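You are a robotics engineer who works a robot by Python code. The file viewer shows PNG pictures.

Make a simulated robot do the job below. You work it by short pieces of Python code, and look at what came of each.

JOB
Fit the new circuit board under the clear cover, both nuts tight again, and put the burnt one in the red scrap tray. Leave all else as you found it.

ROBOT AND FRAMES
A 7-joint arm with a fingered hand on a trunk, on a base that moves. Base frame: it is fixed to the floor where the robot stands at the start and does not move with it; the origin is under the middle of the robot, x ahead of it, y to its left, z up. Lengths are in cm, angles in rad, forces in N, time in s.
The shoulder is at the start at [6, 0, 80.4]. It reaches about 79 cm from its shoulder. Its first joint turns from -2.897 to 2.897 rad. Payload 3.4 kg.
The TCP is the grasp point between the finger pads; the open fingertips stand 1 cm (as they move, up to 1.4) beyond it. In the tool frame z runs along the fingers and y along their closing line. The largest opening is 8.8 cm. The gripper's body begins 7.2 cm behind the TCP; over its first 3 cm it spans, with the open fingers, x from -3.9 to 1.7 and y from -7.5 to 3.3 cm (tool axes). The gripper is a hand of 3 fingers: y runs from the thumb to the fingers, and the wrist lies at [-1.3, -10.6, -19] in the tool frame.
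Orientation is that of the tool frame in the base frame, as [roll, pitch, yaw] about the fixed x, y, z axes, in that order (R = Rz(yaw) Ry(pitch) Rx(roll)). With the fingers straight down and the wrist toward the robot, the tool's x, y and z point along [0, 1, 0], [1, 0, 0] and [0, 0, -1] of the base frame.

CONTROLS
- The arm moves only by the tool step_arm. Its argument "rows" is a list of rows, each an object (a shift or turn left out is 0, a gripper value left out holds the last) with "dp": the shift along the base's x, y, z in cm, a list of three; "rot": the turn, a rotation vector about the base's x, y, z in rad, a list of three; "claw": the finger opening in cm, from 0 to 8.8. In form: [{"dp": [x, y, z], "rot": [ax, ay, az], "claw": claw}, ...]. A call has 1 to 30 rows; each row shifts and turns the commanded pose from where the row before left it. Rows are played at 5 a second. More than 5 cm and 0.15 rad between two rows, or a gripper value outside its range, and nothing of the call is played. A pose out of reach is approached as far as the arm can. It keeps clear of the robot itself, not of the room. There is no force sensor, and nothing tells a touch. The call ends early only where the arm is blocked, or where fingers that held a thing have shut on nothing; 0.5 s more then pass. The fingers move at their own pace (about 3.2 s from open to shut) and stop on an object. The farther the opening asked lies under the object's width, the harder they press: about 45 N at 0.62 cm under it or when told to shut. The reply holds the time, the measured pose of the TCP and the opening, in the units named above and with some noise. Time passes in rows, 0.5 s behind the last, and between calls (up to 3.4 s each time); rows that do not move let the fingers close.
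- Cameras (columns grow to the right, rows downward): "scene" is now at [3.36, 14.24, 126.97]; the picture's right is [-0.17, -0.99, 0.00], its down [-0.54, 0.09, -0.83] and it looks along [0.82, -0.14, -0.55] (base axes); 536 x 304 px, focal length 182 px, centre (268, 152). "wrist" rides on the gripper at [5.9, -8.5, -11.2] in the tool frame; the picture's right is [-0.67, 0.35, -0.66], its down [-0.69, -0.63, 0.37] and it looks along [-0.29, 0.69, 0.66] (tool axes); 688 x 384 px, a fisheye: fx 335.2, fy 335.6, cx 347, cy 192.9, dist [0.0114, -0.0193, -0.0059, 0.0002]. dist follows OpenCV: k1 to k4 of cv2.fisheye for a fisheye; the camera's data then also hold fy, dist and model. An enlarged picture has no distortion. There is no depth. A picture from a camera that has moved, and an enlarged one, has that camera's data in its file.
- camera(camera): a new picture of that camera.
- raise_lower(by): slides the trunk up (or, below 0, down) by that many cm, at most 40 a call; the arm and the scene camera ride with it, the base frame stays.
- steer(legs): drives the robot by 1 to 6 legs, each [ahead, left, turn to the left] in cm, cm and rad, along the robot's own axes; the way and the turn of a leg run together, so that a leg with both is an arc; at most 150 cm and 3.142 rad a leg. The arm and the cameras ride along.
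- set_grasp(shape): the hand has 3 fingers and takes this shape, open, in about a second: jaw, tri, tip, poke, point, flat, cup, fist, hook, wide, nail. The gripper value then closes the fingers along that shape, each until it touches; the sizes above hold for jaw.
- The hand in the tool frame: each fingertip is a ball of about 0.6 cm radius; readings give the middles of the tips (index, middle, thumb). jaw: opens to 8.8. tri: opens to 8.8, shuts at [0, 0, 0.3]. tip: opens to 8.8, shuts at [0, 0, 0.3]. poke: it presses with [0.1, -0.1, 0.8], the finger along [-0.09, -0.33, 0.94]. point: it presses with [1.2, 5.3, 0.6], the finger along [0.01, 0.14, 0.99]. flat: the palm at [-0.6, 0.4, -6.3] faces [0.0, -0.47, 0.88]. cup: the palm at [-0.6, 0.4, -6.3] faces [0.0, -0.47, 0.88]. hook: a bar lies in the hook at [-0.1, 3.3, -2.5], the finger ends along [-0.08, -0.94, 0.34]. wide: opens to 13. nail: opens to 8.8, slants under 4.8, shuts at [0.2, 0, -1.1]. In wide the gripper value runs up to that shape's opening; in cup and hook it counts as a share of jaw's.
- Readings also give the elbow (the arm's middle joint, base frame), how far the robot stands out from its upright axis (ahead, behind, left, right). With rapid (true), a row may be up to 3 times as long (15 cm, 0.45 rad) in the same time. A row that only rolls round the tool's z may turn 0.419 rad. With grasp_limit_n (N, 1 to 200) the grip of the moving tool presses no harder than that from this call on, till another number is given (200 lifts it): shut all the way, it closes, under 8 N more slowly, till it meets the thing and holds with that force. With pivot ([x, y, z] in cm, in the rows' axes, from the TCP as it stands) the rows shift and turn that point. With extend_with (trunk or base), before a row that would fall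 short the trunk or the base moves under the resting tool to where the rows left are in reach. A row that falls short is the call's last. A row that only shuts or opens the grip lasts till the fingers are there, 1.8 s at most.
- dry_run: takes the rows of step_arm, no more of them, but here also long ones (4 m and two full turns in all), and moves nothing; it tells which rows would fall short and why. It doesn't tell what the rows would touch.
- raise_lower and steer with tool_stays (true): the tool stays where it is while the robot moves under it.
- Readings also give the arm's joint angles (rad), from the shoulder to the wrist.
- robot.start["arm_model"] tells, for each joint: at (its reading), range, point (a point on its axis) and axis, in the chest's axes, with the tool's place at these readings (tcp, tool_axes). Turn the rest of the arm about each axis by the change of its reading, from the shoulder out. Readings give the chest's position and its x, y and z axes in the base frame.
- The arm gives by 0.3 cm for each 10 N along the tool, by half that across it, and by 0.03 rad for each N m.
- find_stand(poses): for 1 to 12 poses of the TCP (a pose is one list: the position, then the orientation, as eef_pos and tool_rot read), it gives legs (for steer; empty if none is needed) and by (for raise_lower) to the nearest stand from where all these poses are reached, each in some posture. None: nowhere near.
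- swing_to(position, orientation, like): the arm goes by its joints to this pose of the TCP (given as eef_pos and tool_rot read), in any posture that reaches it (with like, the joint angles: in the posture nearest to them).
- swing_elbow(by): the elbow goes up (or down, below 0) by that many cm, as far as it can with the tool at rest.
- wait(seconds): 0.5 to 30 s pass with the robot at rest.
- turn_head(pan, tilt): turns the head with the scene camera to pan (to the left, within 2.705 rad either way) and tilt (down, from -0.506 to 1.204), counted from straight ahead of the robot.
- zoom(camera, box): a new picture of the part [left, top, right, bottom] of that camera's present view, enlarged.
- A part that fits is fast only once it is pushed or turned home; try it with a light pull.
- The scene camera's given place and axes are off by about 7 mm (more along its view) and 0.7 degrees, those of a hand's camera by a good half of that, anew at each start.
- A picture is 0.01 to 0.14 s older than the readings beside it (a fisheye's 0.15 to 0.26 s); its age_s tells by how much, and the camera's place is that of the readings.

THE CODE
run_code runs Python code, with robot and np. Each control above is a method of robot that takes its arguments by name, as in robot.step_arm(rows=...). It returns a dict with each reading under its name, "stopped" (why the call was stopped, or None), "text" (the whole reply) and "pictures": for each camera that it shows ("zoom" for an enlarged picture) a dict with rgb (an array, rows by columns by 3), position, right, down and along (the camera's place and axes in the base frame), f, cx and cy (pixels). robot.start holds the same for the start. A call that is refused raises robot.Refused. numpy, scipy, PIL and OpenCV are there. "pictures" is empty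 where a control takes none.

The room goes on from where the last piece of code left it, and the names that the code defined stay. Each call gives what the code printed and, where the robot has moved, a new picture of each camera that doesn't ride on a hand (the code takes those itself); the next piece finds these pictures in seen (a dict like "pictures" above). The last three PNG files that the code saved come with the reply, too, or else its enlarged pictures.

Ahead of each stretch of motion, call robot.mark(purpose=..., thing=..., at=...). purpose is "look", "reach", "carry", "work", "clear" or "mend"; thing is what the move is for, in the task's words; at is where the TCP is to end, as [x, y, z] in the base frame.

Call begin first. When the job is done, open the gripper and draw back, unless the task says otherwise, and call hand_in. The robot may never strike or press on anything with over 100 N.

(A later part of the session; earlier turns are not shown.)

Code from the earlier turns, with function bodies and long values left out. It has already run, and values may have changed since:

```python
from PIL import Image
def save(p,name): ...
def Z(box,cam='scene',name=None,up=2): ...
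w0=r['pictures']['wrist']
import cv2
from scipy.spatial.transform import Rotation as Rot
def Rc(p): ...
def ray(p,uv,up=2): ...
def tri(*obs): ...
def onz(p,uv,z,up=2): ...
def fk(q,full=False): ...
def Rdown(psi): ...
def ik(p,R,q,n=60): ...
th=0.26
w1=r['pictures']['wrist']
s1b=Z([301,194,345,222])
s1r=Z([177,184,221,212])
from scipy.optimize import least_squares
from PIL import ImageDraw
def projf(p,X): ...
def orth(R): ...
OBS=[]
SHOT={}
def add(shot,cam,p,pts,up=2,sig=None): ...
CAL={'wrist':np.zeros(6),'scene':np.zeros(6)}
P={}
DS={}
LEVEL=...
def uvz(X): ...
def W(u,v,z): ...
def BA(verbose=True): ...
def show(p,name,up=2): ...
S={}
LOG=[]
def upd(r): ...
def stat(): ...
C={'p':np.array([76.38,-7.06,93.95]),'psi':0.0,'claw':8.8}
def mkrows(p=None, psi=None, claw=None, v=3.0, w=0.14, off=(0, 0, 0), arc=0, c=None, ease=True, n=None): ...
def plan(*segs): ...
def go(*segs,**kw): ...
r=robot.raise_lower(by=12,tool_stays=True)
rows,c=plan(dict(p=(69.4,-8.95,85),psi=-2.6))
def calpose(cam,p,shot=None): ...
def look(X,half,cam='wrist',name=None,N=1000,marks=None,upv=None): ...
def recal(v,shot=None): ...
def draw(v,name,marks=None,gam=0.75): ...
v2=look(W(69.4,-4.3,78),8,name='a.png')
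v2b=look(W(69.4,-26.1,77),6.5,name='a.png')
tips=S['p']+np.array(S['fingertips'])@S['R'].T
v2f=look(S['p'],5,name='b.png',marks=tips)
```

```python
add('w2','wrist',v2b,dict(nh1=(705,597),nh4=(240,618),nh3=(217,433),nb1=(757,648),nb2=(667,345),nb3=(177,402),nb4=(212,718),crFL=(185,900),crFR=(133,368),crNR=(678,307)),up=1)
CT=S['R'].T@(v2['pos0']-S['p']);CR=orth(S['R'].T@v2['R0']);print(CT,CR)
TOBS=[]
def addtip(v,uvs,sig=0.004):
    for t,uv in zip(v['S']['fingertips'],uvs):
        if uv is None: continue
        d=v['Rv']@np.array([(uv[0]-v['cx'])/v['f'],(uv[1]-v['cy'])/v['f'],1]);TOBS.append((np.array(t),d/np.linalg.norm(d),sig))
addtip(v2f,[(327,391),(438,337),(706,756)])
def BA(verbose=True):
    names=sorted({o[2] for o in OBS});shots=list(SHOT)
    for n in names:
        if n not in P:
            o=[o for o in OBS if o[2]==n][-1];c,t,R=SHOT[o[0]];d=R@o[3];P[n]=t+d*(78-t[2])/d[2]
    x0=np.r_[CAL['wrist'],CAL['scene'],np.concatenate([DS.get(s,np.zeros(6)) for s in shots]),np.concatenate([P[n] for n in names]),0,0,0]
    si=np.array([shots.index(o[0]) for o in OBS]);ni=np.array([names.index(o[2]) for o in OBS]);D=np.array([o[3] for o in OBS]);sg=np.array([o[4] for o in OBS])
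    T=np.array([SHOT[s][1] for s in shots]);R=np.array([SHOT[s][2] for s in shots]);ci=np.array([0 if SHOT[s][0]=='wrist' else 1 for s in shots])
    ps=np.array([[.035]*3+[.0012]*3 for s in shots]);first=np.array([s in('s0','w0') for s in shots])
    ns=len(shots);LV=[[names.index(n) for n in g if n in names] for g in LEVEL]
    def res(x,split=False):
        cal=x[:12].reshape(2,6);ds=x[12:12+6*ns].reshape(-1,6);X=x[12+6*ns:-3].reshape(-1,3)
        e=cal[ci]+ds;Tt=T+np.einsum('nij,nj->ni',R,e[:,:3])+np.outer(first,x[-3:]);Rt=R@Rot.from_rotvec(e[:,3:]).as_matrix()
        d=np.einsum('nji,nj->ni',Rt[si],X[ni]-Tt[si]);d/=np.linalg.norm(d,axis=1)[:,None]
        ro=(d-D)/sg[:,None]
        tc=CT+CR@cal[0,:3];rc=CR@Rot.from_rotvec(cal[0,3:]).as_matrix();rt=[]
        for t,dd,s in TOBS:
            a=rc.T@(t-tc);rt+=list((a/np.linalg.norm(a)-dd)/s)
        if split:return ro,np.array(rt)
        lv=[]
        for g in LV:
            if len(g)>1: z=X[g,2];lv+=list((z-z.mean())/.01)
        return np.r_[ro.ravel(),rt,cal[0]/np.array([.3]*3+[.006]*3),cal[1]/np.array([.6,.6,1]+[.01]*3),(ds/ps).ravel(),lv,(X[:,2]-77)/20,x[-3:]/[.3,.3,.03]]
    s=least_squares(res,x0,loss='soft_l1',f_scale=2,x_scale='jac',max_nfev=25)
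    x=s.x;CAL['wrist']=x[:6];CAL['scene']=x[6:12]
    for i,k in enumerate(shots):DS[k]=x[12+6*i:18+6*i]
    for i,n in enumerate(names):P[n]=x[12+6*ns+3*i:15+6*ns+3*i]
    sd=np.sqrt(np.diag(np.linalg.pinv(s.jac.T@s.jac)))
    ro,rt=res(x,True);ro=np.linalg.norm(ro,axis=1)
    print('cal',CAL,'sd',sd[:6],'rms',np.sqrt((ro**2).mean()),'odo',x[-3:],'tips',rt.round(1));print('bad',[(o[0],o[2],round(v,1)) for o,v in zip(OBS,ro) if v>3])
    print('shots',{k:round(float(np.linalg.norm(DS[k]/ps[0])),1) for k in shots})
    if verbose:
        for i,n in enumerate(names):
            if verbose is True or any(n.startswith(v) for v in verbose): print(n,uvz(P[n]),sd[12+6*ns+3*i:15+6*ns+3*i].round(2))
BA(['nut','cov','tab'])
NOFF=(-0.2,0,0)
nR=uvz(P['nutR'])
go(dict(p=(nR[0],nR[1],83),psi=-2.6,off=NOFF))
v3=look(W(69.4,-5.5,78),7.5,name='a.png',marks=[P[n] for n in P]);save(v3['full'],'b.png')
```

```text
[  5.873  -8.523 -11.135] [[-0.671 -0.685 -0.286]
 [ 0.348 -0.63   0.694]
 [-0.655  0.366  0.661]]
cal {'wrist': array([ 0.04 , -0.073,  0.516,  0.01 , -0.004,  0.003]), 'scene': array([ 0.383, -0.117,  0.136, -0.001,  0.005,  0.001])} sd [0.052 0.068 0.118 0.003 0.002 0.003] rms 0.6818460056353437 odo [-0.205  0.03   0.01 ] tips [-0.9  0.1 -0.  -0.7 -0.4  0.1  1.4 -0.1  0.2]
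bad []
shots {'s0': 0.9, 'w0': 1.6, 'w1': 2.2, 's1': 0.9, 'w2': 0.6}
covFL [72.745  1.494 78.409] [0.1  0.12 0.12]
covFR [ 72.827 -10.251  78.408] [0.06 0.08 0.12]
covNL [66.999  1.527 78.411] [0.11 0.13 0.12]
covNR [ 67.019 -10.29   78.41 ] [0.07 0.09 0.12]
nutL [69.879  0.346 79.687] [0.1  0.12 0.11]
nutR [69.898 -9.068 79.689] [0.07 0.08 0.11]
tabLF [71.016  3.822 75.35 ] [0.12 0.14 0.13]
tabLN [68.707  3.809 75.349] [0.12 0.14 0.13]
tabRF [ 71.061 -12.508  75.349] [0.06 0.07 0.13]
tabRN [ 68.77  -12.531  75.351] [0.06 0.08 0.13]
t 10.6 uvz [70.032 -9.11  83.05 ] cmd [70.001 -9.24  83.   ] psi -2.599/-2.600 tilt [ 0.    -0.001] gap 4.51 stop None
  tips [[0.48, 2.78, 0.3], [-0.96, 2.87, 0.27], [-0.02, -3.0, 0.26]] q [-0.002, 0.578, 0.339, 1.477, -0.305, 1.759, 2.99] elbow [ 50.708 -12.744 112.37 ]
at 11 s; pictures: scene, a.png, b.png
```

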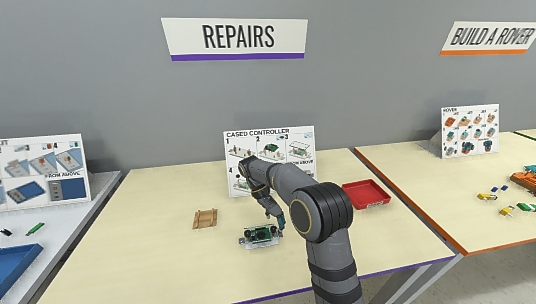

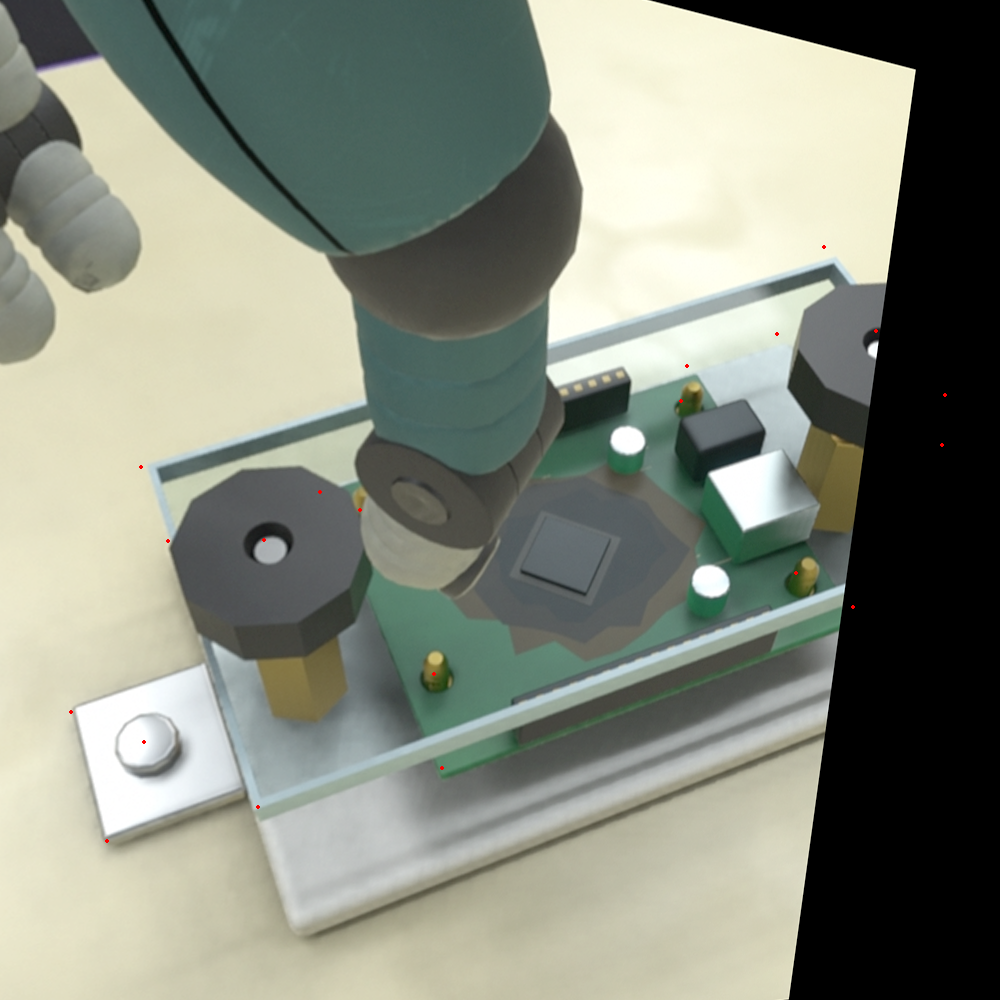

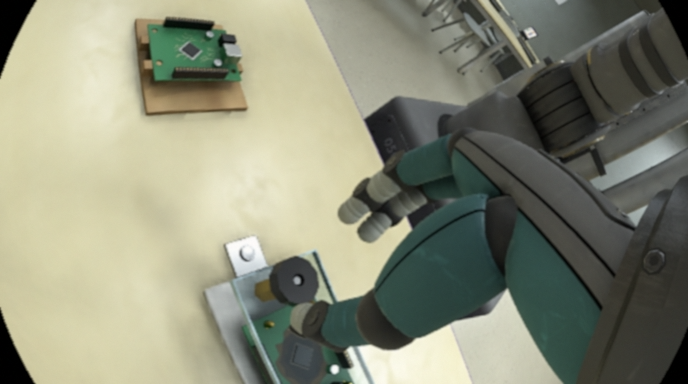

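```python
add('w3','wrist',v3,dict(nutR=(268,543),covNL=(837,258),covNR=(150,467),covFR=(261,810),ob2=(698,375),oh2=(689,407),oh4=(436,679),oh1=(802,583),tabRN=(74,707),tabRF=(110,839),scrR=(146,741),ob4=(443,774)),up=1)
v3b=look(W(69.9,-26.3,76.6),6,name='a.png')
print(S['text'])
```

```text
clock: 10.6
eef_pos: [70.02, 9.2, 83.05]
tool_rot: [3.141, -0.001, -0.768]
finger_gap: 4.51
shape: jaw
fingertips: [[0.48, 2.78, 0.3], [-0.96, 2.87, 0.27], [-0.02, -3.0, 0.26]]
joint angles: [-0.002, 0.578, 0.339, 1.477, -0.305, 1.759, 2.99]
elbow: [52.28, 0.72, 112.37]
joints allow a turn about the tool's z of: [0.873, -2.443]
trunk travel left (down, up): [-39.7, 19.3]
robot x, y, heading: [30.36, -6.03, 0.26]
stands out: [56.5, 26.8, 27.9, 24.8]
chest position: [30.75, -6.31, 92.4]
chest axes: [[0.9665, 0.2566, 0.0001], [-0.2566, 0.9665, -0.0007], [-0.0002, 0.0007, 1.0]]
head pan, tilt: [-0.169, 0.585]
at 11 s; pictures: a.png
```

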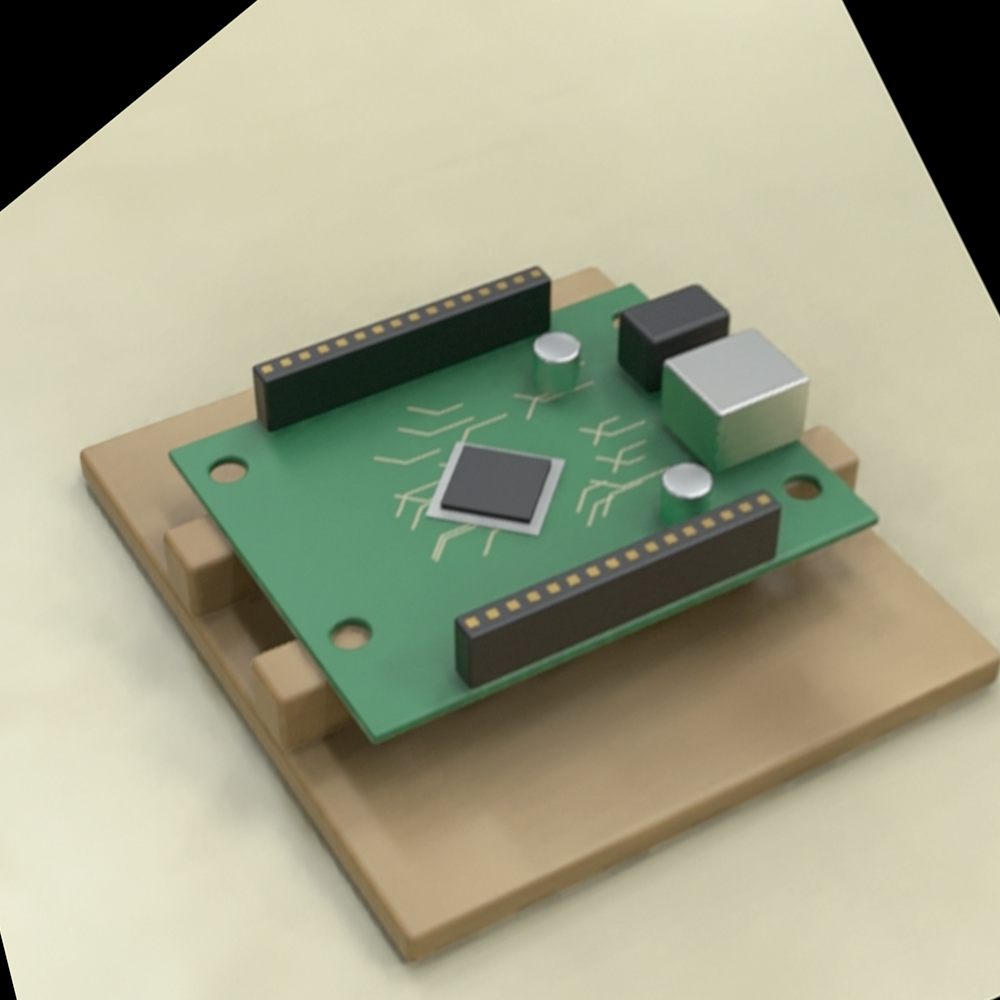

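```python
add('w3','wrist',v3b,dict(nh1=(802,487),nh4=(351,633),nh3=(228,469),nb1=(878,516),nb2=(631,283),nb3=(169,451),nb4=(378,738),crFL=(412,945),crFR=(80,452),crNR=(597,267)),up=1)
for pos,R0,p,rot in [(w0['position'],Rc(w0),robot.start['eef_pos'],robot.start['tool_rot']),(w1['position'],Rc(w1),[76.38,-7.06,93.95],[3.139,.001,1.832]),(v2['pos0'],v2['R0'],v2['S']['p'],v2['S']['tool_rot']),(v3['pos0'],v3['R0'],v3['S']['p'],v3['S']['tool_rot'])]:
    R=Rot.from_euler('xyz',rot).as_matrix()
    print(R.T@(pos-np.array(p)),Rot.from_matrix(CR.T@R.T@orth(R0)).as_rotvec()*1000, uvz(pos-R@np.array([5.9,-8.5,-11.2])))
print(uvz(v2['C']['p']),uvz(v3['C']['p']))
BA(['nut','cov','tab','ob','oh','nb','nh'])
recal(v3,'w3');recal(v2,'w2')
zt_=P['nutR'][2]
for uv in [(171,547),(195,497),(246,468),(303,467),(347,493),(363,540),(341,592),(290,624),(236,627),(186,598)]: 
    X=onz(v3,uv,zt_,1);print(uvz(X),np.linalg.norm(X-P['nutR']))
```

```text
[  5.672  -8.417 -11.147] [-0.185  1.337 -2.621] [ 39.392 -23.516  93.836]
[  5.851  -8.465 -11.268] [-2.328  0.657 -0.278] [ 72.033 -26.507  94.018]
[  5.873  -8.523 -11.135] [ 0. -0. -0.] [ 70.383 -15.823  89.484]
[  5.999  -8.404 -11.139] [ 1.405 -0.447 -0.425] [70.001 -9.244 82.989]
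[ 70.4 -16.   89.5] [70.001 -9.24  83.   ]
cal {'wrist': array([ 0.09 , -0.062,  0.512,  0.01 , -0.007,  0.002]), 'scene': array([ 0.432, -0.1  , -0.109, -0.001,  0.004,  0.001])} sd [0.047 0.052 0.075 0.003 0.002 0.003] rms 0.8294814076643713 odo [-0.308 -0.069  0.016] tips [-0.9 -0.   0.  -0.7 -0.5  0.1  1.1 -0.4  0.3]
bad []
shots {'s0': 0.7, 'w0': 1.5, 'w1': 3.2, 's1': 0.8, 'w2': 3.0, 'w3': 14.8}
covFL [72.711  1.575 78.295] [0.08 0.08 0.1 ]
covFR [ 72.801 -10.237  78.289] [0.04 0.05 0.1 ]
covNL [66.925  1.618 78.301] [0.09 0.09 0.1 ]
covNR [ 66.951 -10.275  78.296] [0.05 0.05 0.1 ]
nb1 [ 66.507 -23.79   76.552] [0.05 0.06 0.11]
nb2 [ 66.514 -29.151  76.552] [0.07 0.07 0.11]
nb3 [ 73.306 -29.127  76.556] [0.07 0.06 0.11]
nb4 [ 73.28  -23.755  76.553] [0.05 0.05 0.1 ]
nh1 [ 66.978 -24.662  76.554] [0.06 0.06 0.11]
nh2 [ 66.978 -28.482  76.554] [0.07 0.07 0.11]
nh3 [ 72.821 -28.458  76.555] [0.07 0.06 0.11]
nh4 [ 72.813 -25.248  76.557] [0.06 0.05 0.1 ]
nutL [69.825  0.417 79.58 ] [0.08 0.08 0.1 ]
nutR [69.84  -9.073 79.581] [0.05 0.05 0.1 ]
ob1 [72.518 -0.913 76.633] [0.07 0.08 0.1 ]
ob2 [67.16  -0.923 76.628] [0.08 0.08 0.1 ]
ob3 [67.195 -7.74  76.63 ] [0.06 0.06 0.1 ]
ob4 [72.516 -7.716 76.632] [0.05 0.05 0.1 ]
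oh1 [71.629 -1.385 76.635] [0.07 0.07 0.1 ]
oh2 [67.795 -1.404 76.637] [0.07 0.08 0.1 ]
oh3 [67.807 -7.27  76.638] [0.06 0.06 0.1 ]
oh4 [71.059 -7.27  76.634] [0.05 0.06 0.1 ]
tabLF [70.952  3.906 75.231] [0.1  0.1  0.11]
tabLN [68.635  3.89  75.23 ] [0.1  0.1  0.11]
tabRF [ 71.019 -12.496  75.227] [0.04 0.05 0.11]
tabRN [ 68.692 -12.534  75.235] [0.04 0.05 0.11]
[ 69.429 -10.296  79.581] 1.290092663195469
[68.752 -9.799 79.581] 1.3080982956241254
[68.531 -9.024 79.581] 1.309713527880953
[68.806 -8.29  79.581] 1.2961993108578393
[69.454 -7.866 79.581] 1.266527131762079
[70.266 -7.911 79.581] 1.2376040207300671
[70.928 -8.432 79.581] 1.2622732799919036
[71.14  -9.18  79.581] 1.3045360368588323
[70.927 -9.826 79.581] 1.3228778135898254
[ 70.272 -10.306  79.581] 1.3070915456183758
at 11 s; pictures: none, as the robot has not moved
```

```python
print(DS)
v3n=look(W(69.4,-5.5,78),7.5,name='a.png',marks=[P[n] for n in P])
print(v3n['pos0'],v3['pos0'],v3b['pos0']);print(v3n['R0']-v3['R0'],v3b['R0']-v3['R0'])
print(v2['pos0'],v2b['pos0'],v2b['R0']-v2['R0'])
g=lambda p:cv2.cvtColor(p['rgb'],cv2.COLOR_RGB2GRAY).astype(np.float32)
print(cv2.phaseCorrelate(g(v3n['full'])[:130,120:260],g(v3['full'])[:130,120:260]))
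for o in OBS:
    if o[0]=='w3':
        d=v3n['Rv'].T@o[3];print(o[2],d[:2]/d[2]*v3n['f']+500)
```

```text
{'s0': array([-0.007, -0.003,  0.02 ,  0.   ,  0.   , -0.   ]), 'w0': array([ 0.015,  0.007, -0.039,  0.001,  0.   ,  0.001]), 'w1': array([-0.039,  0.023,  0.094, -0.001,  0.001,  0.   ]), 's1': array([ 0.009,  0.003, -0.021, -0.   , -0.   ,  0.   ]), 'w2': array([ 0.002, -0.015, -0.008, -0.003,  0.002,  0.001]), 'w3': array([ 0.025,  0.003, -0.017,  0.007, -0.005, -0.015])}
[80.17 11.09 94.19] [80.17 11.09 94.19] [80.17 11.09 94.19]
[[0. 0. 0.]
 [0. 0. 0.]
 [0. 0. 0.]] [[0. 0. 0.]
 [0. 0. 0.]
 [0. 0. 0.]]
[ 71.79  13.15 100.68] [ 71.79  13.15 100.68] [[0. 0. 0.]
 [0. 0. 0.]
 [0. 0. 0.]]
((-0.0170638892217454, 0.5183631914075022), 0.9904449878896705)
nutR [269.196 543.216]
covNL [837.991 257.376]
covNR [151.12  467.367]
covFR [262.543 810.232]
ob2 [699.06  374.619]
oh2 [690.096 406.643]
oh4 [437.372 679.026]
oh1 [803.381 582.562]
tabRN [ 75.457 707.444]
tabRF [111.616 839.392]
scrR [147.477 741.36 ]
ob4 [444.495 774.032]
nh1 [-863.641  859.948]
nh4 [-1022.015  1351.433]
nh3 [-1383.515  1489.267]
nb1 [-784.836  806.566]
nb2 [-1255.533   953.973]
nb3 [-1483.923  1574.915]
nb4 [-870.478 1336.604]
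crFL [-625.204 1331.031]
crFR [-1596.357  1718.102]
crNR [-1312.211   984.61 ]
at 11 s; pictures: a.png
```

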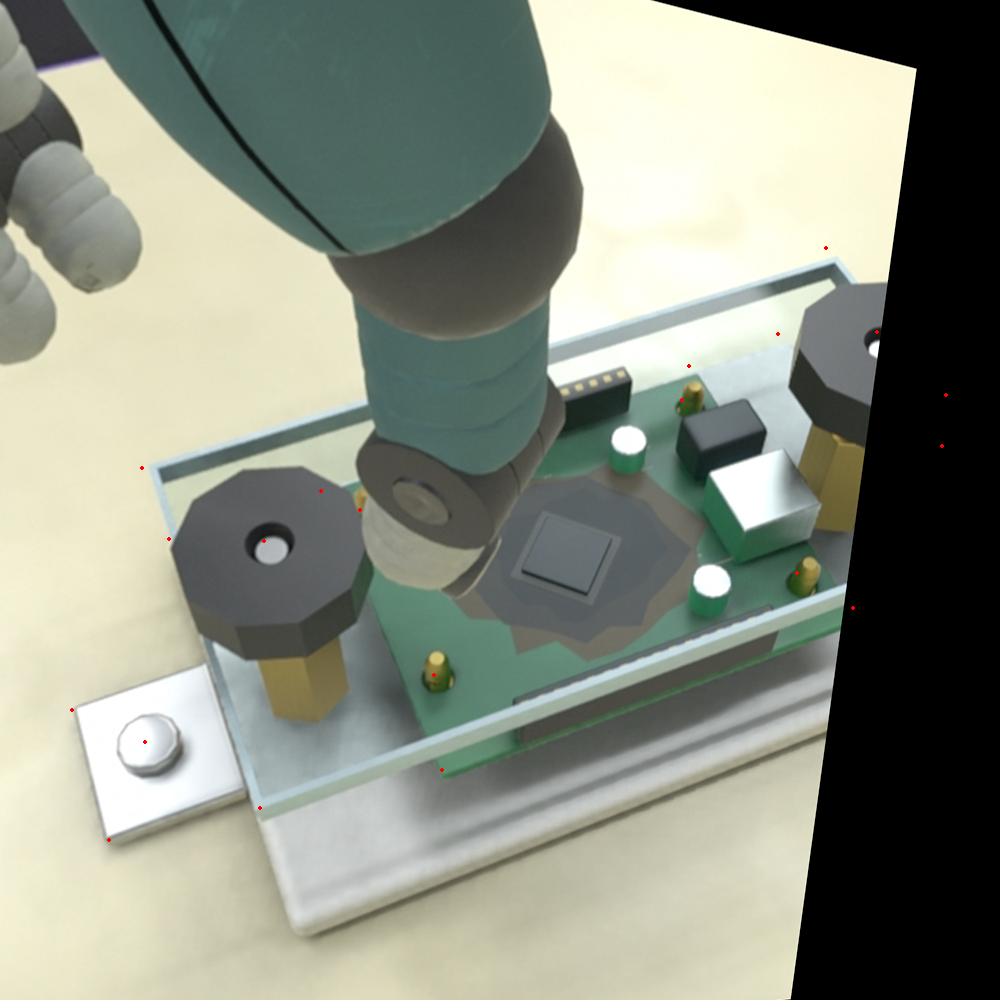

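```python
r=robot.wait(seconds=0.5);upd(r);stat()
v3=look(W(69.8,-6.5,77.5),6.5,name='a.png',marks=[P[n] for n in P])
v3b2=look(W(69.9,-26.3,76.6),6,name='b.png',marks=[P[n] for n in P]);print(v3['pos0'])
```

```text
t 11.1 uvz [70.032 -9.11  83.04 ] cmd [70.001 -9.24  83.   ] psi -2.599/-2.600 tilt [ 0.    -0.001] gap 4.51 stop None
  tips [[0.48, 2.78, 0.3], [-0.96, 2.87, 0.27], [-0.02, -3.0, 0.26]] q [-0.002, 0.578, 0.337, 1.477, -0.304, 1.759, 2.988] elbow [ 50.708 -12.744 112.37 ]
[80.17 11.08 94.18]
at 11 s; pictures: scene, a.png, b.png
```

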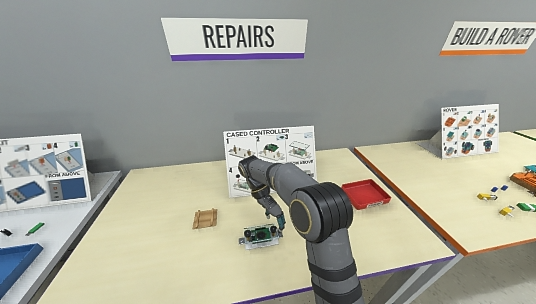

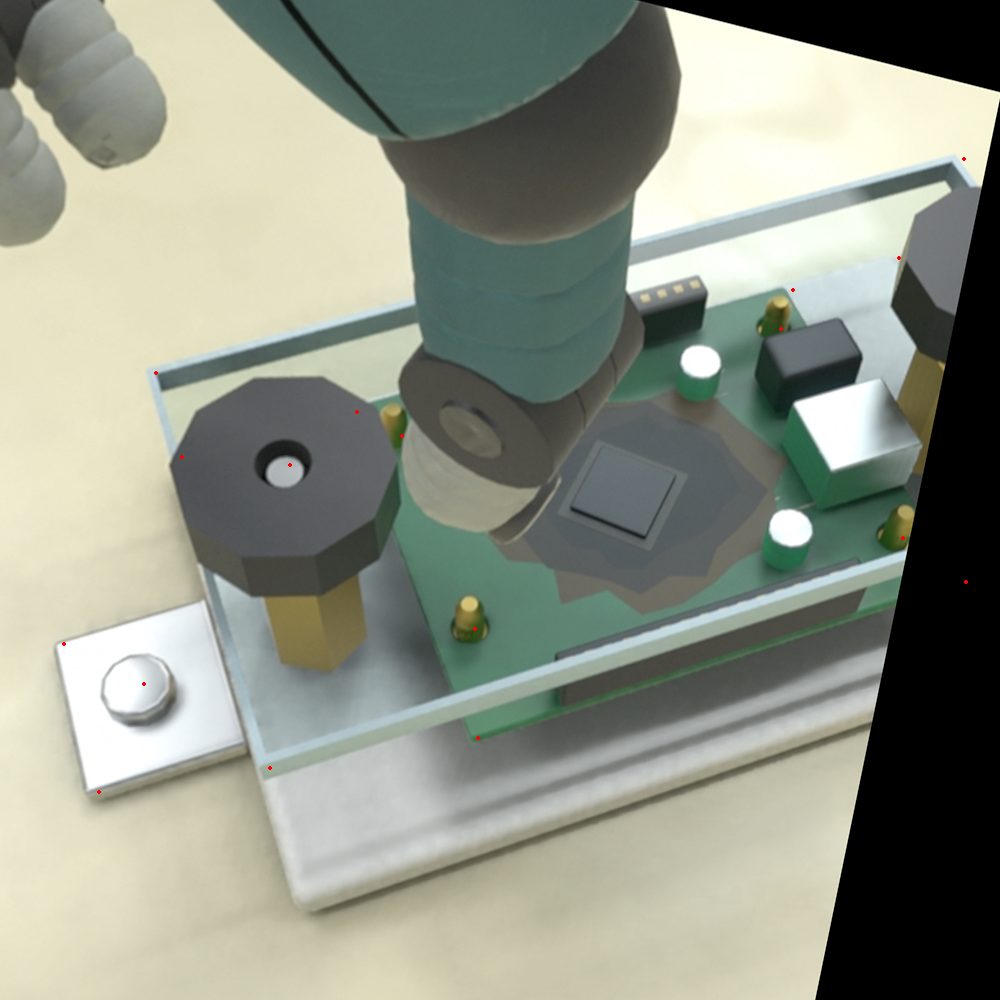

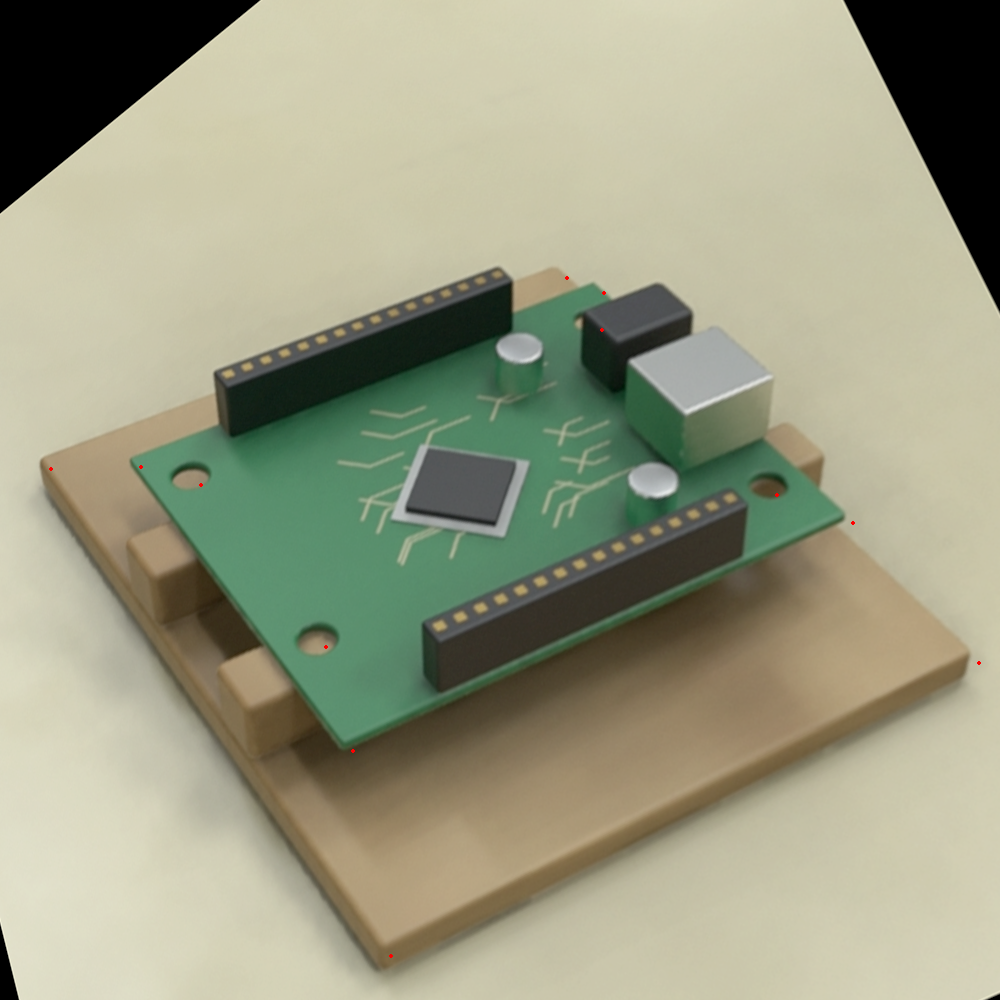

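```python
OBS[:]=[o for o in OBS if o[0]!='w3'];SHOT.pop('w3');DS.pop('w3')
add('w3','wrist',v3,dict(nutR=(283,463),covNL=(955,155),covNR=(147,368),covFR=(263,769),ob2=(785,288),oh2=(773,326),oh4=(470,628),oh1=(896,534),tabRN=(55,644),tabRF=(90,792),scrR=(136,685),ob4=(472,739)),up=1)
add('w3','wrist',v3b2,dict(nh1=(768,486),nh4=(318,638),nh3=(190,476),nb1=(845,514),nb2=(594,282),nb3=(131,459),nb4=(346,745),crFL=(383,954),crFR=(40,461),crNR=(557,267),crNL=(970,656)),up=1)
CT=np.array([5.9,-8.5,-11.2])
LOOSE={'w1':4,'s1':2,'w2':10}
import inspect
def BA(verbose=True):
    names=sorted({o[2] for o in OBS});shots=list(SHOT)
    for n in names:
        if n not in P:
            o=[o for o in OBS if o[2]==n][-1];c,t,R=SHOT[o[0]];d=R@o[3];P[n]=t+d*(78-t[2])/d[2]
    x0=np.r_[CAL['wrist'],CAL['scene'],np.concatenate([DS.get(s,np.zeros(6)) for s in shots]),np.concatenate([P[n] for n in names]),0,0,0]
    si=np.array([shots.index(o[0]) for o in OBS]);ni=np.array([names.index(o[2]) for o in OBS]);D=np.array([o[3] for o in OBS]);sg=np.array([o[4] for o in OBS])
    T=np.array([SHOT[s][1] for s in shots]);R=np.array([SHOT[s][2] for s in shots]);ci=np.array([0 if SHOT[s][0]=='wrist' else 1 for s in shots])
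    ps=np.array([np.array([.025]*3+[.0008]*3)*LOOSE.get(s,1) for s in shots]);first=np.array([s in('s0','w0') for s in shots])
    ns=len(shots);LV=[[names.index(n) for n in g if n in names] for g in LEVEL]
    def res(x,split=False):
        cal=x[:12].reshape(2,6);ds=x[12:12+6*ns].reshape(-1,6);X=x[12+6*ns:-3].reshape(-1,3)
        e=cal[ci]+ds;Tt=T+np.einsum('nij,nj->ni',R,e[:,:3])+np.outer(first,x[-3:]);Rt=R@Rot.from_rotvec(e[:,3:]).as_matrix()
        d=np.einsum('nji,nj->ni',Rt[si],X[ni]-Tt[si]);d/=np.linalg.norm(d,axis=1)[:,None]
        ro=(d-D)/sg[:,None]
        tc=CT+CR@cal[0,:3];rc=CR@Rot.from_rotvec(cal[0,3:]).as_matrix();rt=[]
        for t,dd,s in TOBS:
            a=rc.T@(t-tc);rt+=list((a/np.linalg.norm(a)-dd)/s)
        if split:return ro,np.array(rt)
        lv=[]
        for g in LV:
            if len(g)>1: z=X[g,2];lv+=list((z-z.mean())/.01)
        return np.r_[ro.ravel(),rt,cal[0]/np.array([.3]*3+[.006]*3),cal[1]/np.array([.6,.6,1]+[.01]*3),(ds/ps).ravel(),lv,(X[:,2]-77)/20,x[-3:]/[.2,.2,.03]]
    s=least_squares(res,x0,loss='soft_l1',f_scale=2,x_scale='jac',max_nfev=25)
    x=s.x;CAL['wrist']=x[:6];CAL['scene']=x[6:12]
    for i,k in enumerate(shots):DS[k]=x[12+6*i:18+6*i]
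    for i,n in enumerate(names):P[n]=x[12+6*ns+3*i:15+6*ns+3*i]
    sd=np.sqrt(np.diag(np.linalg.pinv(s.jac.T@s.jac)))
    ro,rt=res(x,True);ro=np.linalg.norm(ro,axis=1)
    print('cal',CAL,'sd',sd[:6],'rms',np.sqrt((ro**2).mean()),'odo',x[-3:],'tips',rt.round(1));print('bad',[(o[0],o[2],round(v,1)) for o,v in zip(OBS,ro) if v>3])
    print('shots',{k:round(float(np.linalg.norm(DS[k]/ps[i])),1) for i,k in enumerate(shots)})
    if verbose:
        for i,n in enumerate(names):
            if verbose is True or any(n.startswith(v) for v in verbose): print(n,uvz(P[n]),sd[12+6*ns+3*i:15+6*ns+3*i].round(2))
BA(True)
recal(v3,'w3')
zt_=P['nutR'][2];XS=[]
for uv in [(170,466),(199,407),(258,377),(326,377),(378,408),(397,464),(369,523),(310,561),(240,562),(185,525)]: 
    X=onz(v3,uv,zt_,1);XS.append(X);d=uvz(X-P['nutR']);print(uvz(X),np.linalg.norm(d),np.arctan2(d[1],d[0]))
print(uvz(np.mean(XS,0)))
for h in (.9,1,1.1,1.2,1.3): print(h,projf(v3,XS[7]-[0,0,h]))
```

```text
cal {'wrist': array([ 0.026, -0.09 ,  0.577,  0.007, -0.006,  0.003]), 'scene': array([ 0.411, -0.059,  0.588, -0.001,  0.006,  0.   ])} sd [0.047 0.061 0.091 0.003 0.002 0.003] rms 0.7987373638594951 odo [0.082 0.122 0.029] tips [-0.7  0.4 -0.  -0.5 -0.1  0.   1.4  0.5  0. ]
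bad [('w1', 'ob3', np.float64(3.0)), ('w3', 'crFL', np.float64(3.1))]
shots {'s0': 0.4, 'w0': 1.6, 'w1': 2.2, 's1': 0.8, 'w2': 0.6, 'w3': 1.3}
baseNL [66.381  1.416 75.65 ] [0.11 0.08 0.13]
baseNR [ 66.436 -10.357  75.633] [0.07 0.05 0.11]
covFL [72.761  1.357 78.449] [0.09 0.07 0.1 ]
covFR [ 72.869 -10.311  78.44 ] [0.06 0.04 0.1 ]
covNL [67.04   1.388 78.454] [0.1  0.07 0.1 ]
covNR [ 67.06  -10.349  78.456] [0.06 0.04 0.1 ]
crFL [ 73.951 -21.922  75.576] [0.05 0.05 0.1 ]
crFR [ 73.986 -30.836  75.584] [0.08 0.07 0.1 ]
crNL [ 66.06  -21.942  75.579] [0.05 0.05 0.1 ]
crNR [ 66.08  -30.842  75.592] [0.08 0.08 0.1 ]
nb1 [ 66.647 -23.738  76.688] [0.06 0.06 0.1 ]
nb2 [ 66.653 -29.062  76.69 ] [0.07 0.07 0.1 ]
nb3 [ 73.391 -29.032  76.689] [0.07 0.07 0.1 ]
nb4 [ 73.362 -23.704  76.685] [0.06 0.05 0.1 ]
nh1 [ 67.116 -24.606  76.689] [0.06 0.06 0.1 ]
nh2 [ 67.116 -28.39   76.689] [0.07 0.07 0.1 ]
nh3 [ 72.912 -28.374  76.688] [0.07 0.06 0.1 ]
nh4 [ 72.893 -25.187  76.691] [0.06 0.06 0.1 ]
nutL [69.916  0.217 79.713] [0.09 0.06 0.09]
nutR [69.937 -9.144 79.715] [0.06 0.04 0.09]
ob1 [72.568 -1.096 76.795] [0.09 0.06 0.1 ]
ob2 [67.273 -1.115 76.791] [0.09 0.06 0.1 ]
ob3 [67.316 -7.845 76.793] [0.07 0.05 0.1 ]
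ob4 [72.605 -7.826 76.793] [0.06 0.04 0.1 ]
oh1 [71.684 -1.565 76.798] [0.08 0.06 0.1 ]
oh2 [67.905 -1.59  76.798] [0.08 0.06 0.1 ]
oh3 [67.92  -7.38  76.801] [0.07 0.05 0.1 ]
oh4 [71.139 -7.364 76.796] [0.06 0.04 0.1 ]
railLF1 [85.708 19.621 76.505] [0.22 0.17 0.15]
railLF2 [85.667 18.88  76.505] [0.21 0.17 0.15]
railLN1 [77.839 19.564 76.505] [0.2  0.16 0.15]
railLN2 [77.791 18.822 76.505] [0.2  0.15 0.15]
railRF1 [85.731 14.04  76.505] [0.2  0.15 0.15]
railRF2 [85.684 13.295 76.505] [0.2  0.15 0.15]
railRN1 [77.866 13.988 76.505] [0.18 0.13 0.15]
railRN2 [77.83  13.257 76.505] [0.18 0.13 0.15]
restFL [85.676 20.92  75.58 ] [0.21 0.18 0.13]
restFR [85.726 12.026 75.581] [0.17 0.14 0.13]
restNL [77.834 20.86  75.58 ] [0.19 0.16 0.13]
restNR [77.854 11.939 75.58 ] [0.15 0.12 0.13]
scrL [69.9    2.69  75.706] [0.11 0.08 0.1 ]
scrR [ 69.935 -11.642  75.707] [0.05 0.04 0.1 ]
tabLF [71.035  3.66  75.406] [0.11 0.08 0.1 ]
tabLN [68.747  3.65  75.406] [0.11 0.08 0.1 ]
tabRF [ 71.086 -12.555  75.404] [0.05 0.04 0.1 ]
tabRN [ 68.803 -12.588  75.408] [0.05 0.04 0.1 ]
[ 69.557 -10.367  79.715] 1.2808669538435336 -1.871718637854668
[68.851 -9.868 79.715] 1.3048845183802122 -2.5532611497025717
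[68.649 -9.111 79.715] 1.2881398555291588 3.116188510209563
[68.912 -8.354 79.715] 1.293838451571848 2.4846630252852817
[69.549 -7.906 79.715] 1.2978885277452508 1.874433870168669
[70.376 -7.929 79.715] 1.2914835343314188 1.2239893433378237
[71.03  -8.455 79.715] 1.2920912936146436 0.562371979340377
[71.287 -9.201 79.715] 1.3518883274803335 -0.042080867620130996
[71.049 -9.923 79.715] 1.3584379490086598 -0.610942726090149
[ 70.387 -10.382  79.715] 1.3177092671351818 -1.22207140538291
[69.965 -9.15  79.715]
0.9 [[318.162 601.346]]
1 [[319.025 605.611]]
1.1 [[319.88  609.835]]
1.2 [[320.726 614.017]]
1.3 [[321.564 618.16 ]]
at 11 s; pictures: none, as the robot has not moved
```

```python
def true_pose():
    p=robot.camera(camera='wrist')['pictures']['wrist'];R=orth(Rc(p))@CR.T
    return p['position']-R@CT,R
def stat():
    p,R=true_pose();S['pt']=p;S['Rt']=R
    psi=np.arctan2(R[1,1],R[0,1])-th;psi+=2*np.pi*round((C['psi']-psi)/2/np.pi);S['psi']=psi
    print('t',S['clock'],'uvz',uvz(p),'cmd',uvz(C['p']),'psi %.3f/%.3f'%(psi,C['psi']),'tilt',uvz(R[:,2])[:2],'gap',S['finger_gap'],'stop',S['stopped'])
    print('  tips',S['fingertips'],'q',S['joint angles'])
def go(*segs,settle=2,**kw):
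    rows,c=plan(*segs);rows+=[{'dp':[0,0,0]}]*settle
    for i in range(0,len(rows),30):
        r=robot.step_arm(rows=rows[i:i+30],**kw);upd(r)
        if r['stopped']: print('STOPPED',r['text']);break
    C.update(c);stat();return r
def tool(v,X): return (np.array(X)-v['S']['pt'])@v['S']['Rt']
NR=(69.95,-9.15);NOFF=(-0.2,0,0)
robot.mark(purpose='reach',thing='the right nut',at=W(*NR,79.65).tolist())
go(dict(p=(*NR,79.65),off=NOFF,v=1.2),dict(claw=1.5),dict(),dict(),grasp_limit_n=25)
v4=look(W(*NR,79.3),3.5,name='a.png',marks=[P['nutR']]+XS)
```

```text
t 14.6 uvz [70.375 -9.439 79.66 ] cmd [70.053 -9.321 79.65 ] psi -2.599/-2.600 tilt [ 0.002 -0.002] gap 1.76 stop None
  tips [[0.65, 1.27, 0.28], [-0.9, 1.57, 0.26], [0.11, -1.33, 0.2]] q [-0.063, 0.621, 0.25, 1.504, -0.284, 1.672, 2.976]
at 15 s; pictures: scene, a.png
```

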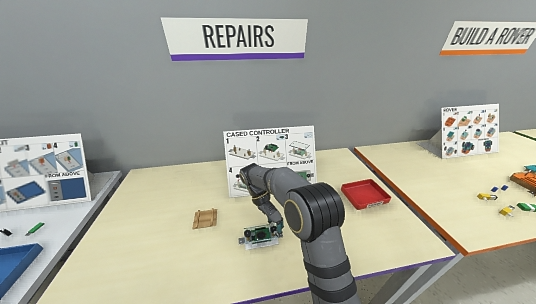

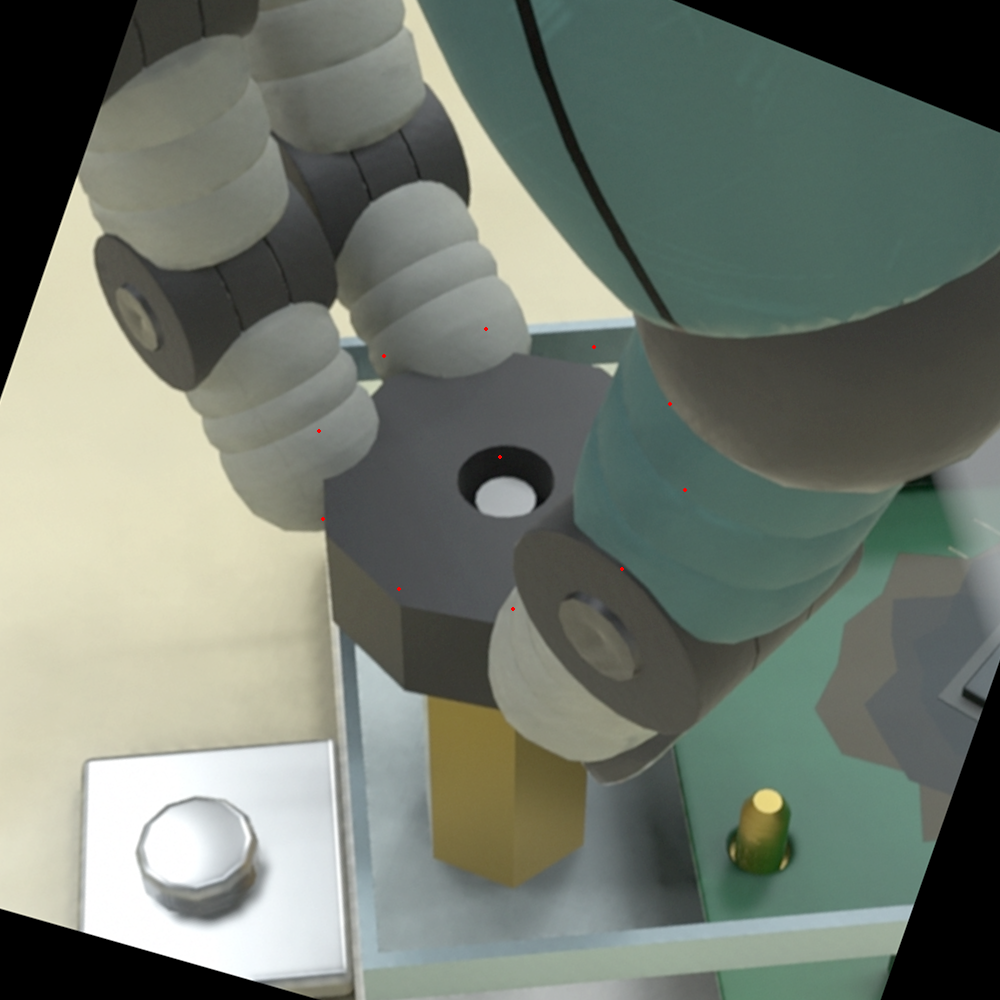

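```python
print(S['text'])
v4b=look(W(69.8,-7.5,77.5),6.5,name='a.png',marks=[P[n] for n in P])
v4c=look(W(69.9,-26.3,76.6),6,name='b.png',marks=[P[n] for n in P])
print(tool(v4,P['nutR']),tool(v4,C['p']))
```

```text
clock: 14.6
eef_pos: [70.23, 9.17, 79.63]
tool_rot: [3.141, -0.001, -0.766]
finger_gap: 1.76
shape: jaw
fingertips: [[0.65, 1.27, 0.28], [-0.9, 1.57, 0.26], [0.11, -1.33, 0.2]]
joint angles: [-0.063, 0.621, 0.25, 1.504, -0.284, 1.672, 2.976]
elbow: [52.75, 1.63, 111.5]
joints allow a turn about the tool's z of: [0.873, -2.443]
trunk travel left (down, up): [-39.7, 19.3]
robot x, y, heading: [30.36, -6.03, 0.26]
stands out: [56.6, 26.8, 27.9, 24.8]
chest position: [30.76, -6.32, 92.35]
chest axes: [[0.9665, 0.2566, 0.0], [-0.2566, 0.9665, -0.0005], [-0.0001, 0.0005, 1.0]]
head pan, tilt: [-0.169, 0.585]
[-0.479  0.223 -0.057] [-0.267  0.215  0.009]
at 15 s; pictures: a.png, b.png
```

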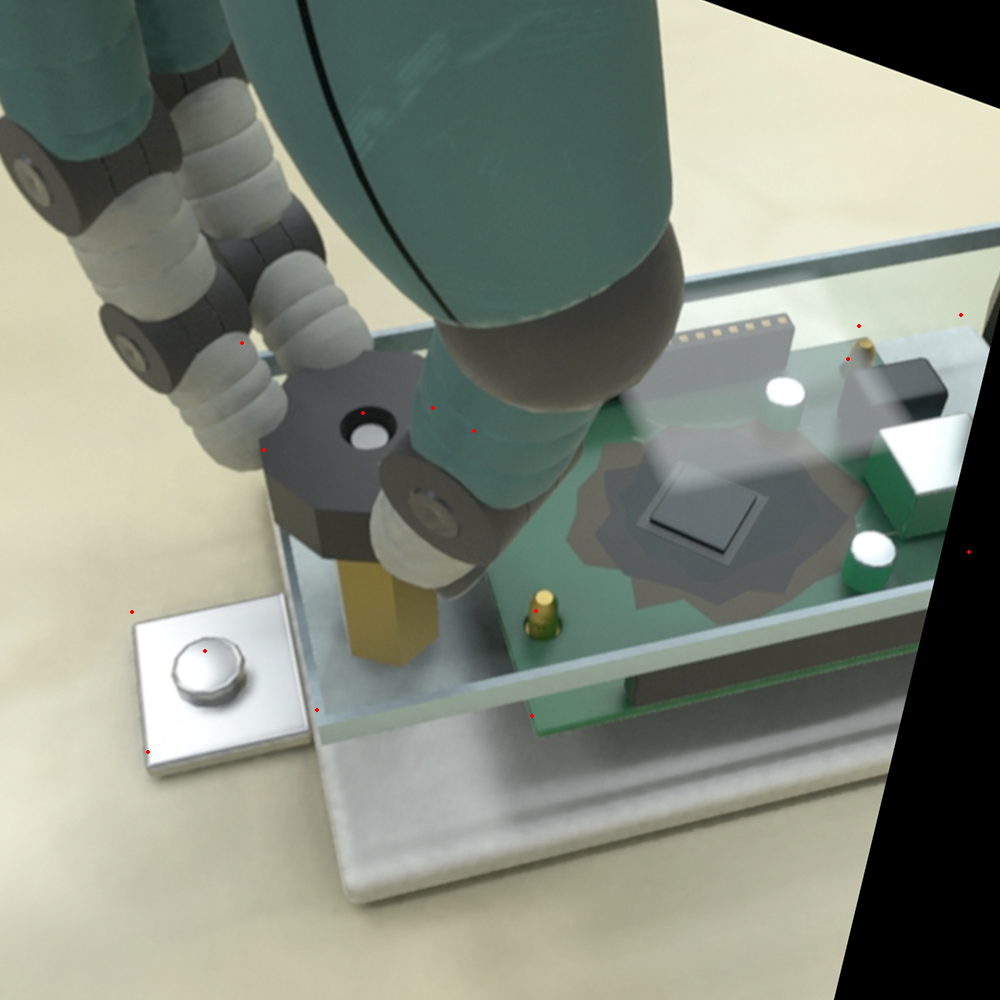

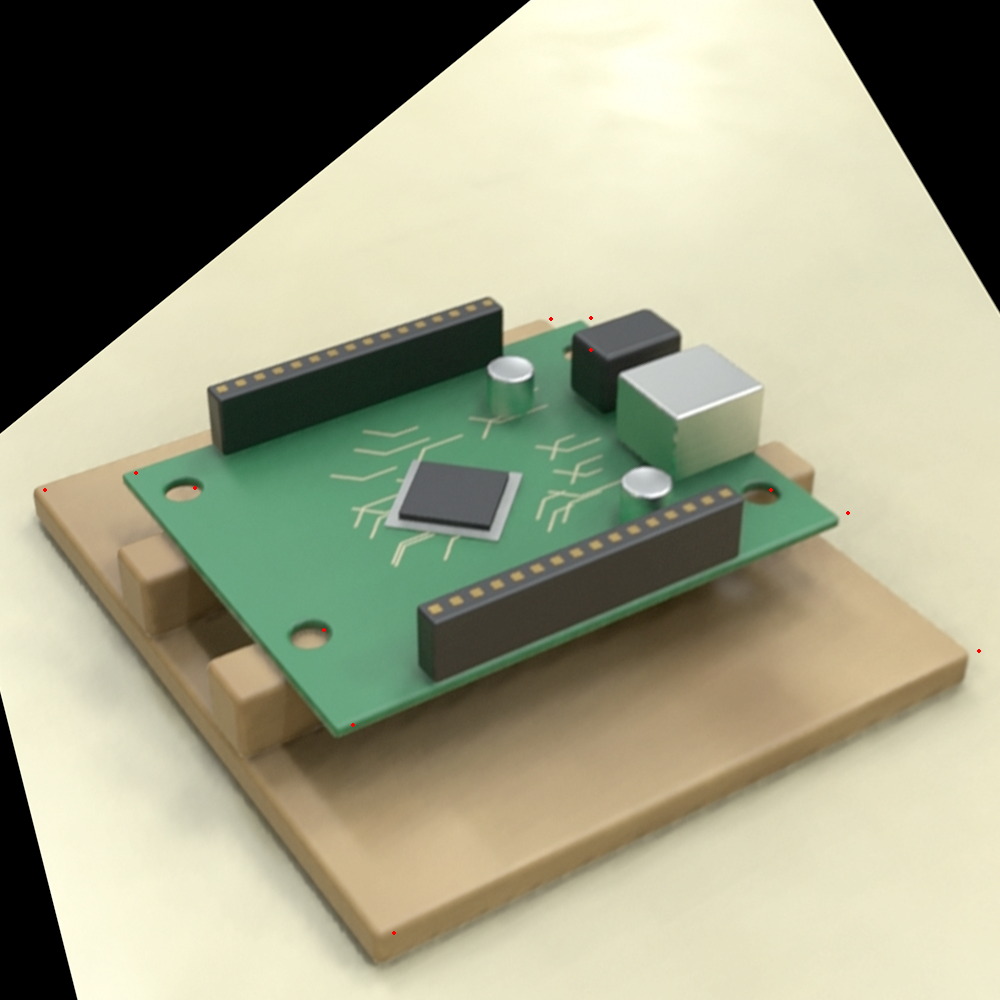

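```python
add('w4','wrist',v4b,dict(nutR=(368,428),covFR=(320,725),oh4=(543,626),tabRN=(134,625),tabRF=(149,769),scrR=(208,667),ob4=(537,734)),up=1)
add('w4','wrist',v4c,dict(nh1=(762,493),nh4=(310,634),nh3=(183,489),nb1=(839,518),nb2=(582,320),nb3=(123,476),nb4=(338,732),crFL=(380,939),crFR=(34,491),crNR=(543,320),crNL=(968,655)),up=1)
def pnp(shot,skip=()):
    cam,t0,R0=SHOT[shot];ob=[o for o in OBS if o[0]==shot and o[2] in P and o[2] not in skip]
    X=np.array([P[o[2]] for o in ob]);D=np.array([o[3] for o in ob])
    def res(e):
        t=t0+R0@e[:3];R=R0@Rot.from_rotvec(e[3:]).as_matrix();d=(X-t)@R;return (d/np.linalg.norm(d,axis=1)[:,None]-D).ravel()/.0007
    s=least_squares(res,CAL[cam]);e=s.x;DS[shot]=e-CAL[cam]
    t=t0+R0@e[:3];R=R0@Rot.from_rotvec(e[3:]).as_matrix()
    Rt=R@(CR@Rot.from_rotvec(CAL[cam][3:]).as_matrix()).T;pt=t-Rt@(CT+CR@CAL[cam][:3])
    print(shot,'tcp',uvz(pt),'psi',round(np.arctan2(Rt[1,1],Rt[0,1])-th,4),'tilt',uvz(Rt[:,2])[:2],'rms',np.sqrt((s.fun**2).mean()*3).round(2),'dcam',uvz(R0@DS[shot][:3]),uvz(R0@DS[shot][3:]))
    return pt,Rt
for s_ in ('w2','w3','w4'): pt,Rt=pnp(s_)
print((P['nutR']-pt)@Rt)
for L in LOG:
    p,R=fk(np.array(L['joint angles']));A=np.array(L['chest axes']).T
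    print(uvz(A@p+np.array([30.66,-6.33,92.4])),round(np.arctan2(R[1,1],R[0,1]),4),R[:2,2],uvz(L['p']),L['chest position'])
```

```text
w2 tcp [ 70.452 -15.905  89.469] psi -1.1985 tilt [ 0.001 -0.004] rms 0.76 dcam [ 0.081 -0.054 -0.042] [-0.002  0.002  0.001]
w3 tcp [69.983 -9.273 82.969] psi -2.5977 tilt [ 0.003 -0.   ] rms 1.03 dcam [-0.052 -0.019  0.023] [ 0.001 -0.004 -0.001]
w4 tcp [70.167 -9.451 79.687] psi -2.5961 tilt [-0.     0.001] rms 1.46 dcam [-0.184 -0.02   0.005] [0.003 0.002 0.003]
[-0.382  0.038 -0.028]
[ 72.143 -26.549  93.937] 0.0003 [-0.001 -0.   ] [ 71.981 -26.64   93.89 ] [30.58, -6.29, 92.26]
[ 70.596 -15.9    89.604] -1.198 [ 0.003 -0.003] [ 70.416 -15.835  89.55 ] [30.58, -6.27, 92.25]
[70.18  -9.227 82.994] -2.5972 [ 0. -0.] [70.032 -9.11  83.05 ] [30.75, -6.31, 92.4]
[70.179 -9.271 82.985] -2.5977 [-0.001  0.001] [70.032 -9.11  83.04 ] [30.75, -6.31, 92.4]
[70.339 -9.336 79.777] -2.5957 [0.001 0.001] [70.227 -9.193 79.63 ] [30.76, -6.32, 92.35]
at 15 s; pictures: none, as the robot has not moved
```

```python
robot.mark(purpose='work',thing='the right nut',at=W(*NR,79.9).tolist())
go(dict(p=(*NR,79.70),psi=-1.03,off=NOFF,w=.14))
v5=look(W(*NR,79.3),3.5,name='a.png',marks=[P['nutR']]+XS)
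v5b=look(W(69.8,-7.5,77.5),7.5,name='b.png',marks=[P[n] for n in P])
v5c=look(W(69.9,-26.3,76.6),6,name='c.png',marks=[P[n] for n in P])
```

```text
t 18.3 uvz [70.261 -8.961 79.655] cmd [70.121 -9.047 79.7  ] psi -1.028/-1.030 tilt [ 0.004 -0.001] gap 1.72 stop None
  tips [[0.48, 1.23, 0.31], [-0.89, 1.47, 0.32], [-0.02, -1.45, 0.22]] q [-0.084, 0.178, 0.36, 2.161, -0.908, 0.967, 2.061]
at 18 s; pictures: scene, a.png, b.png, c.png
```

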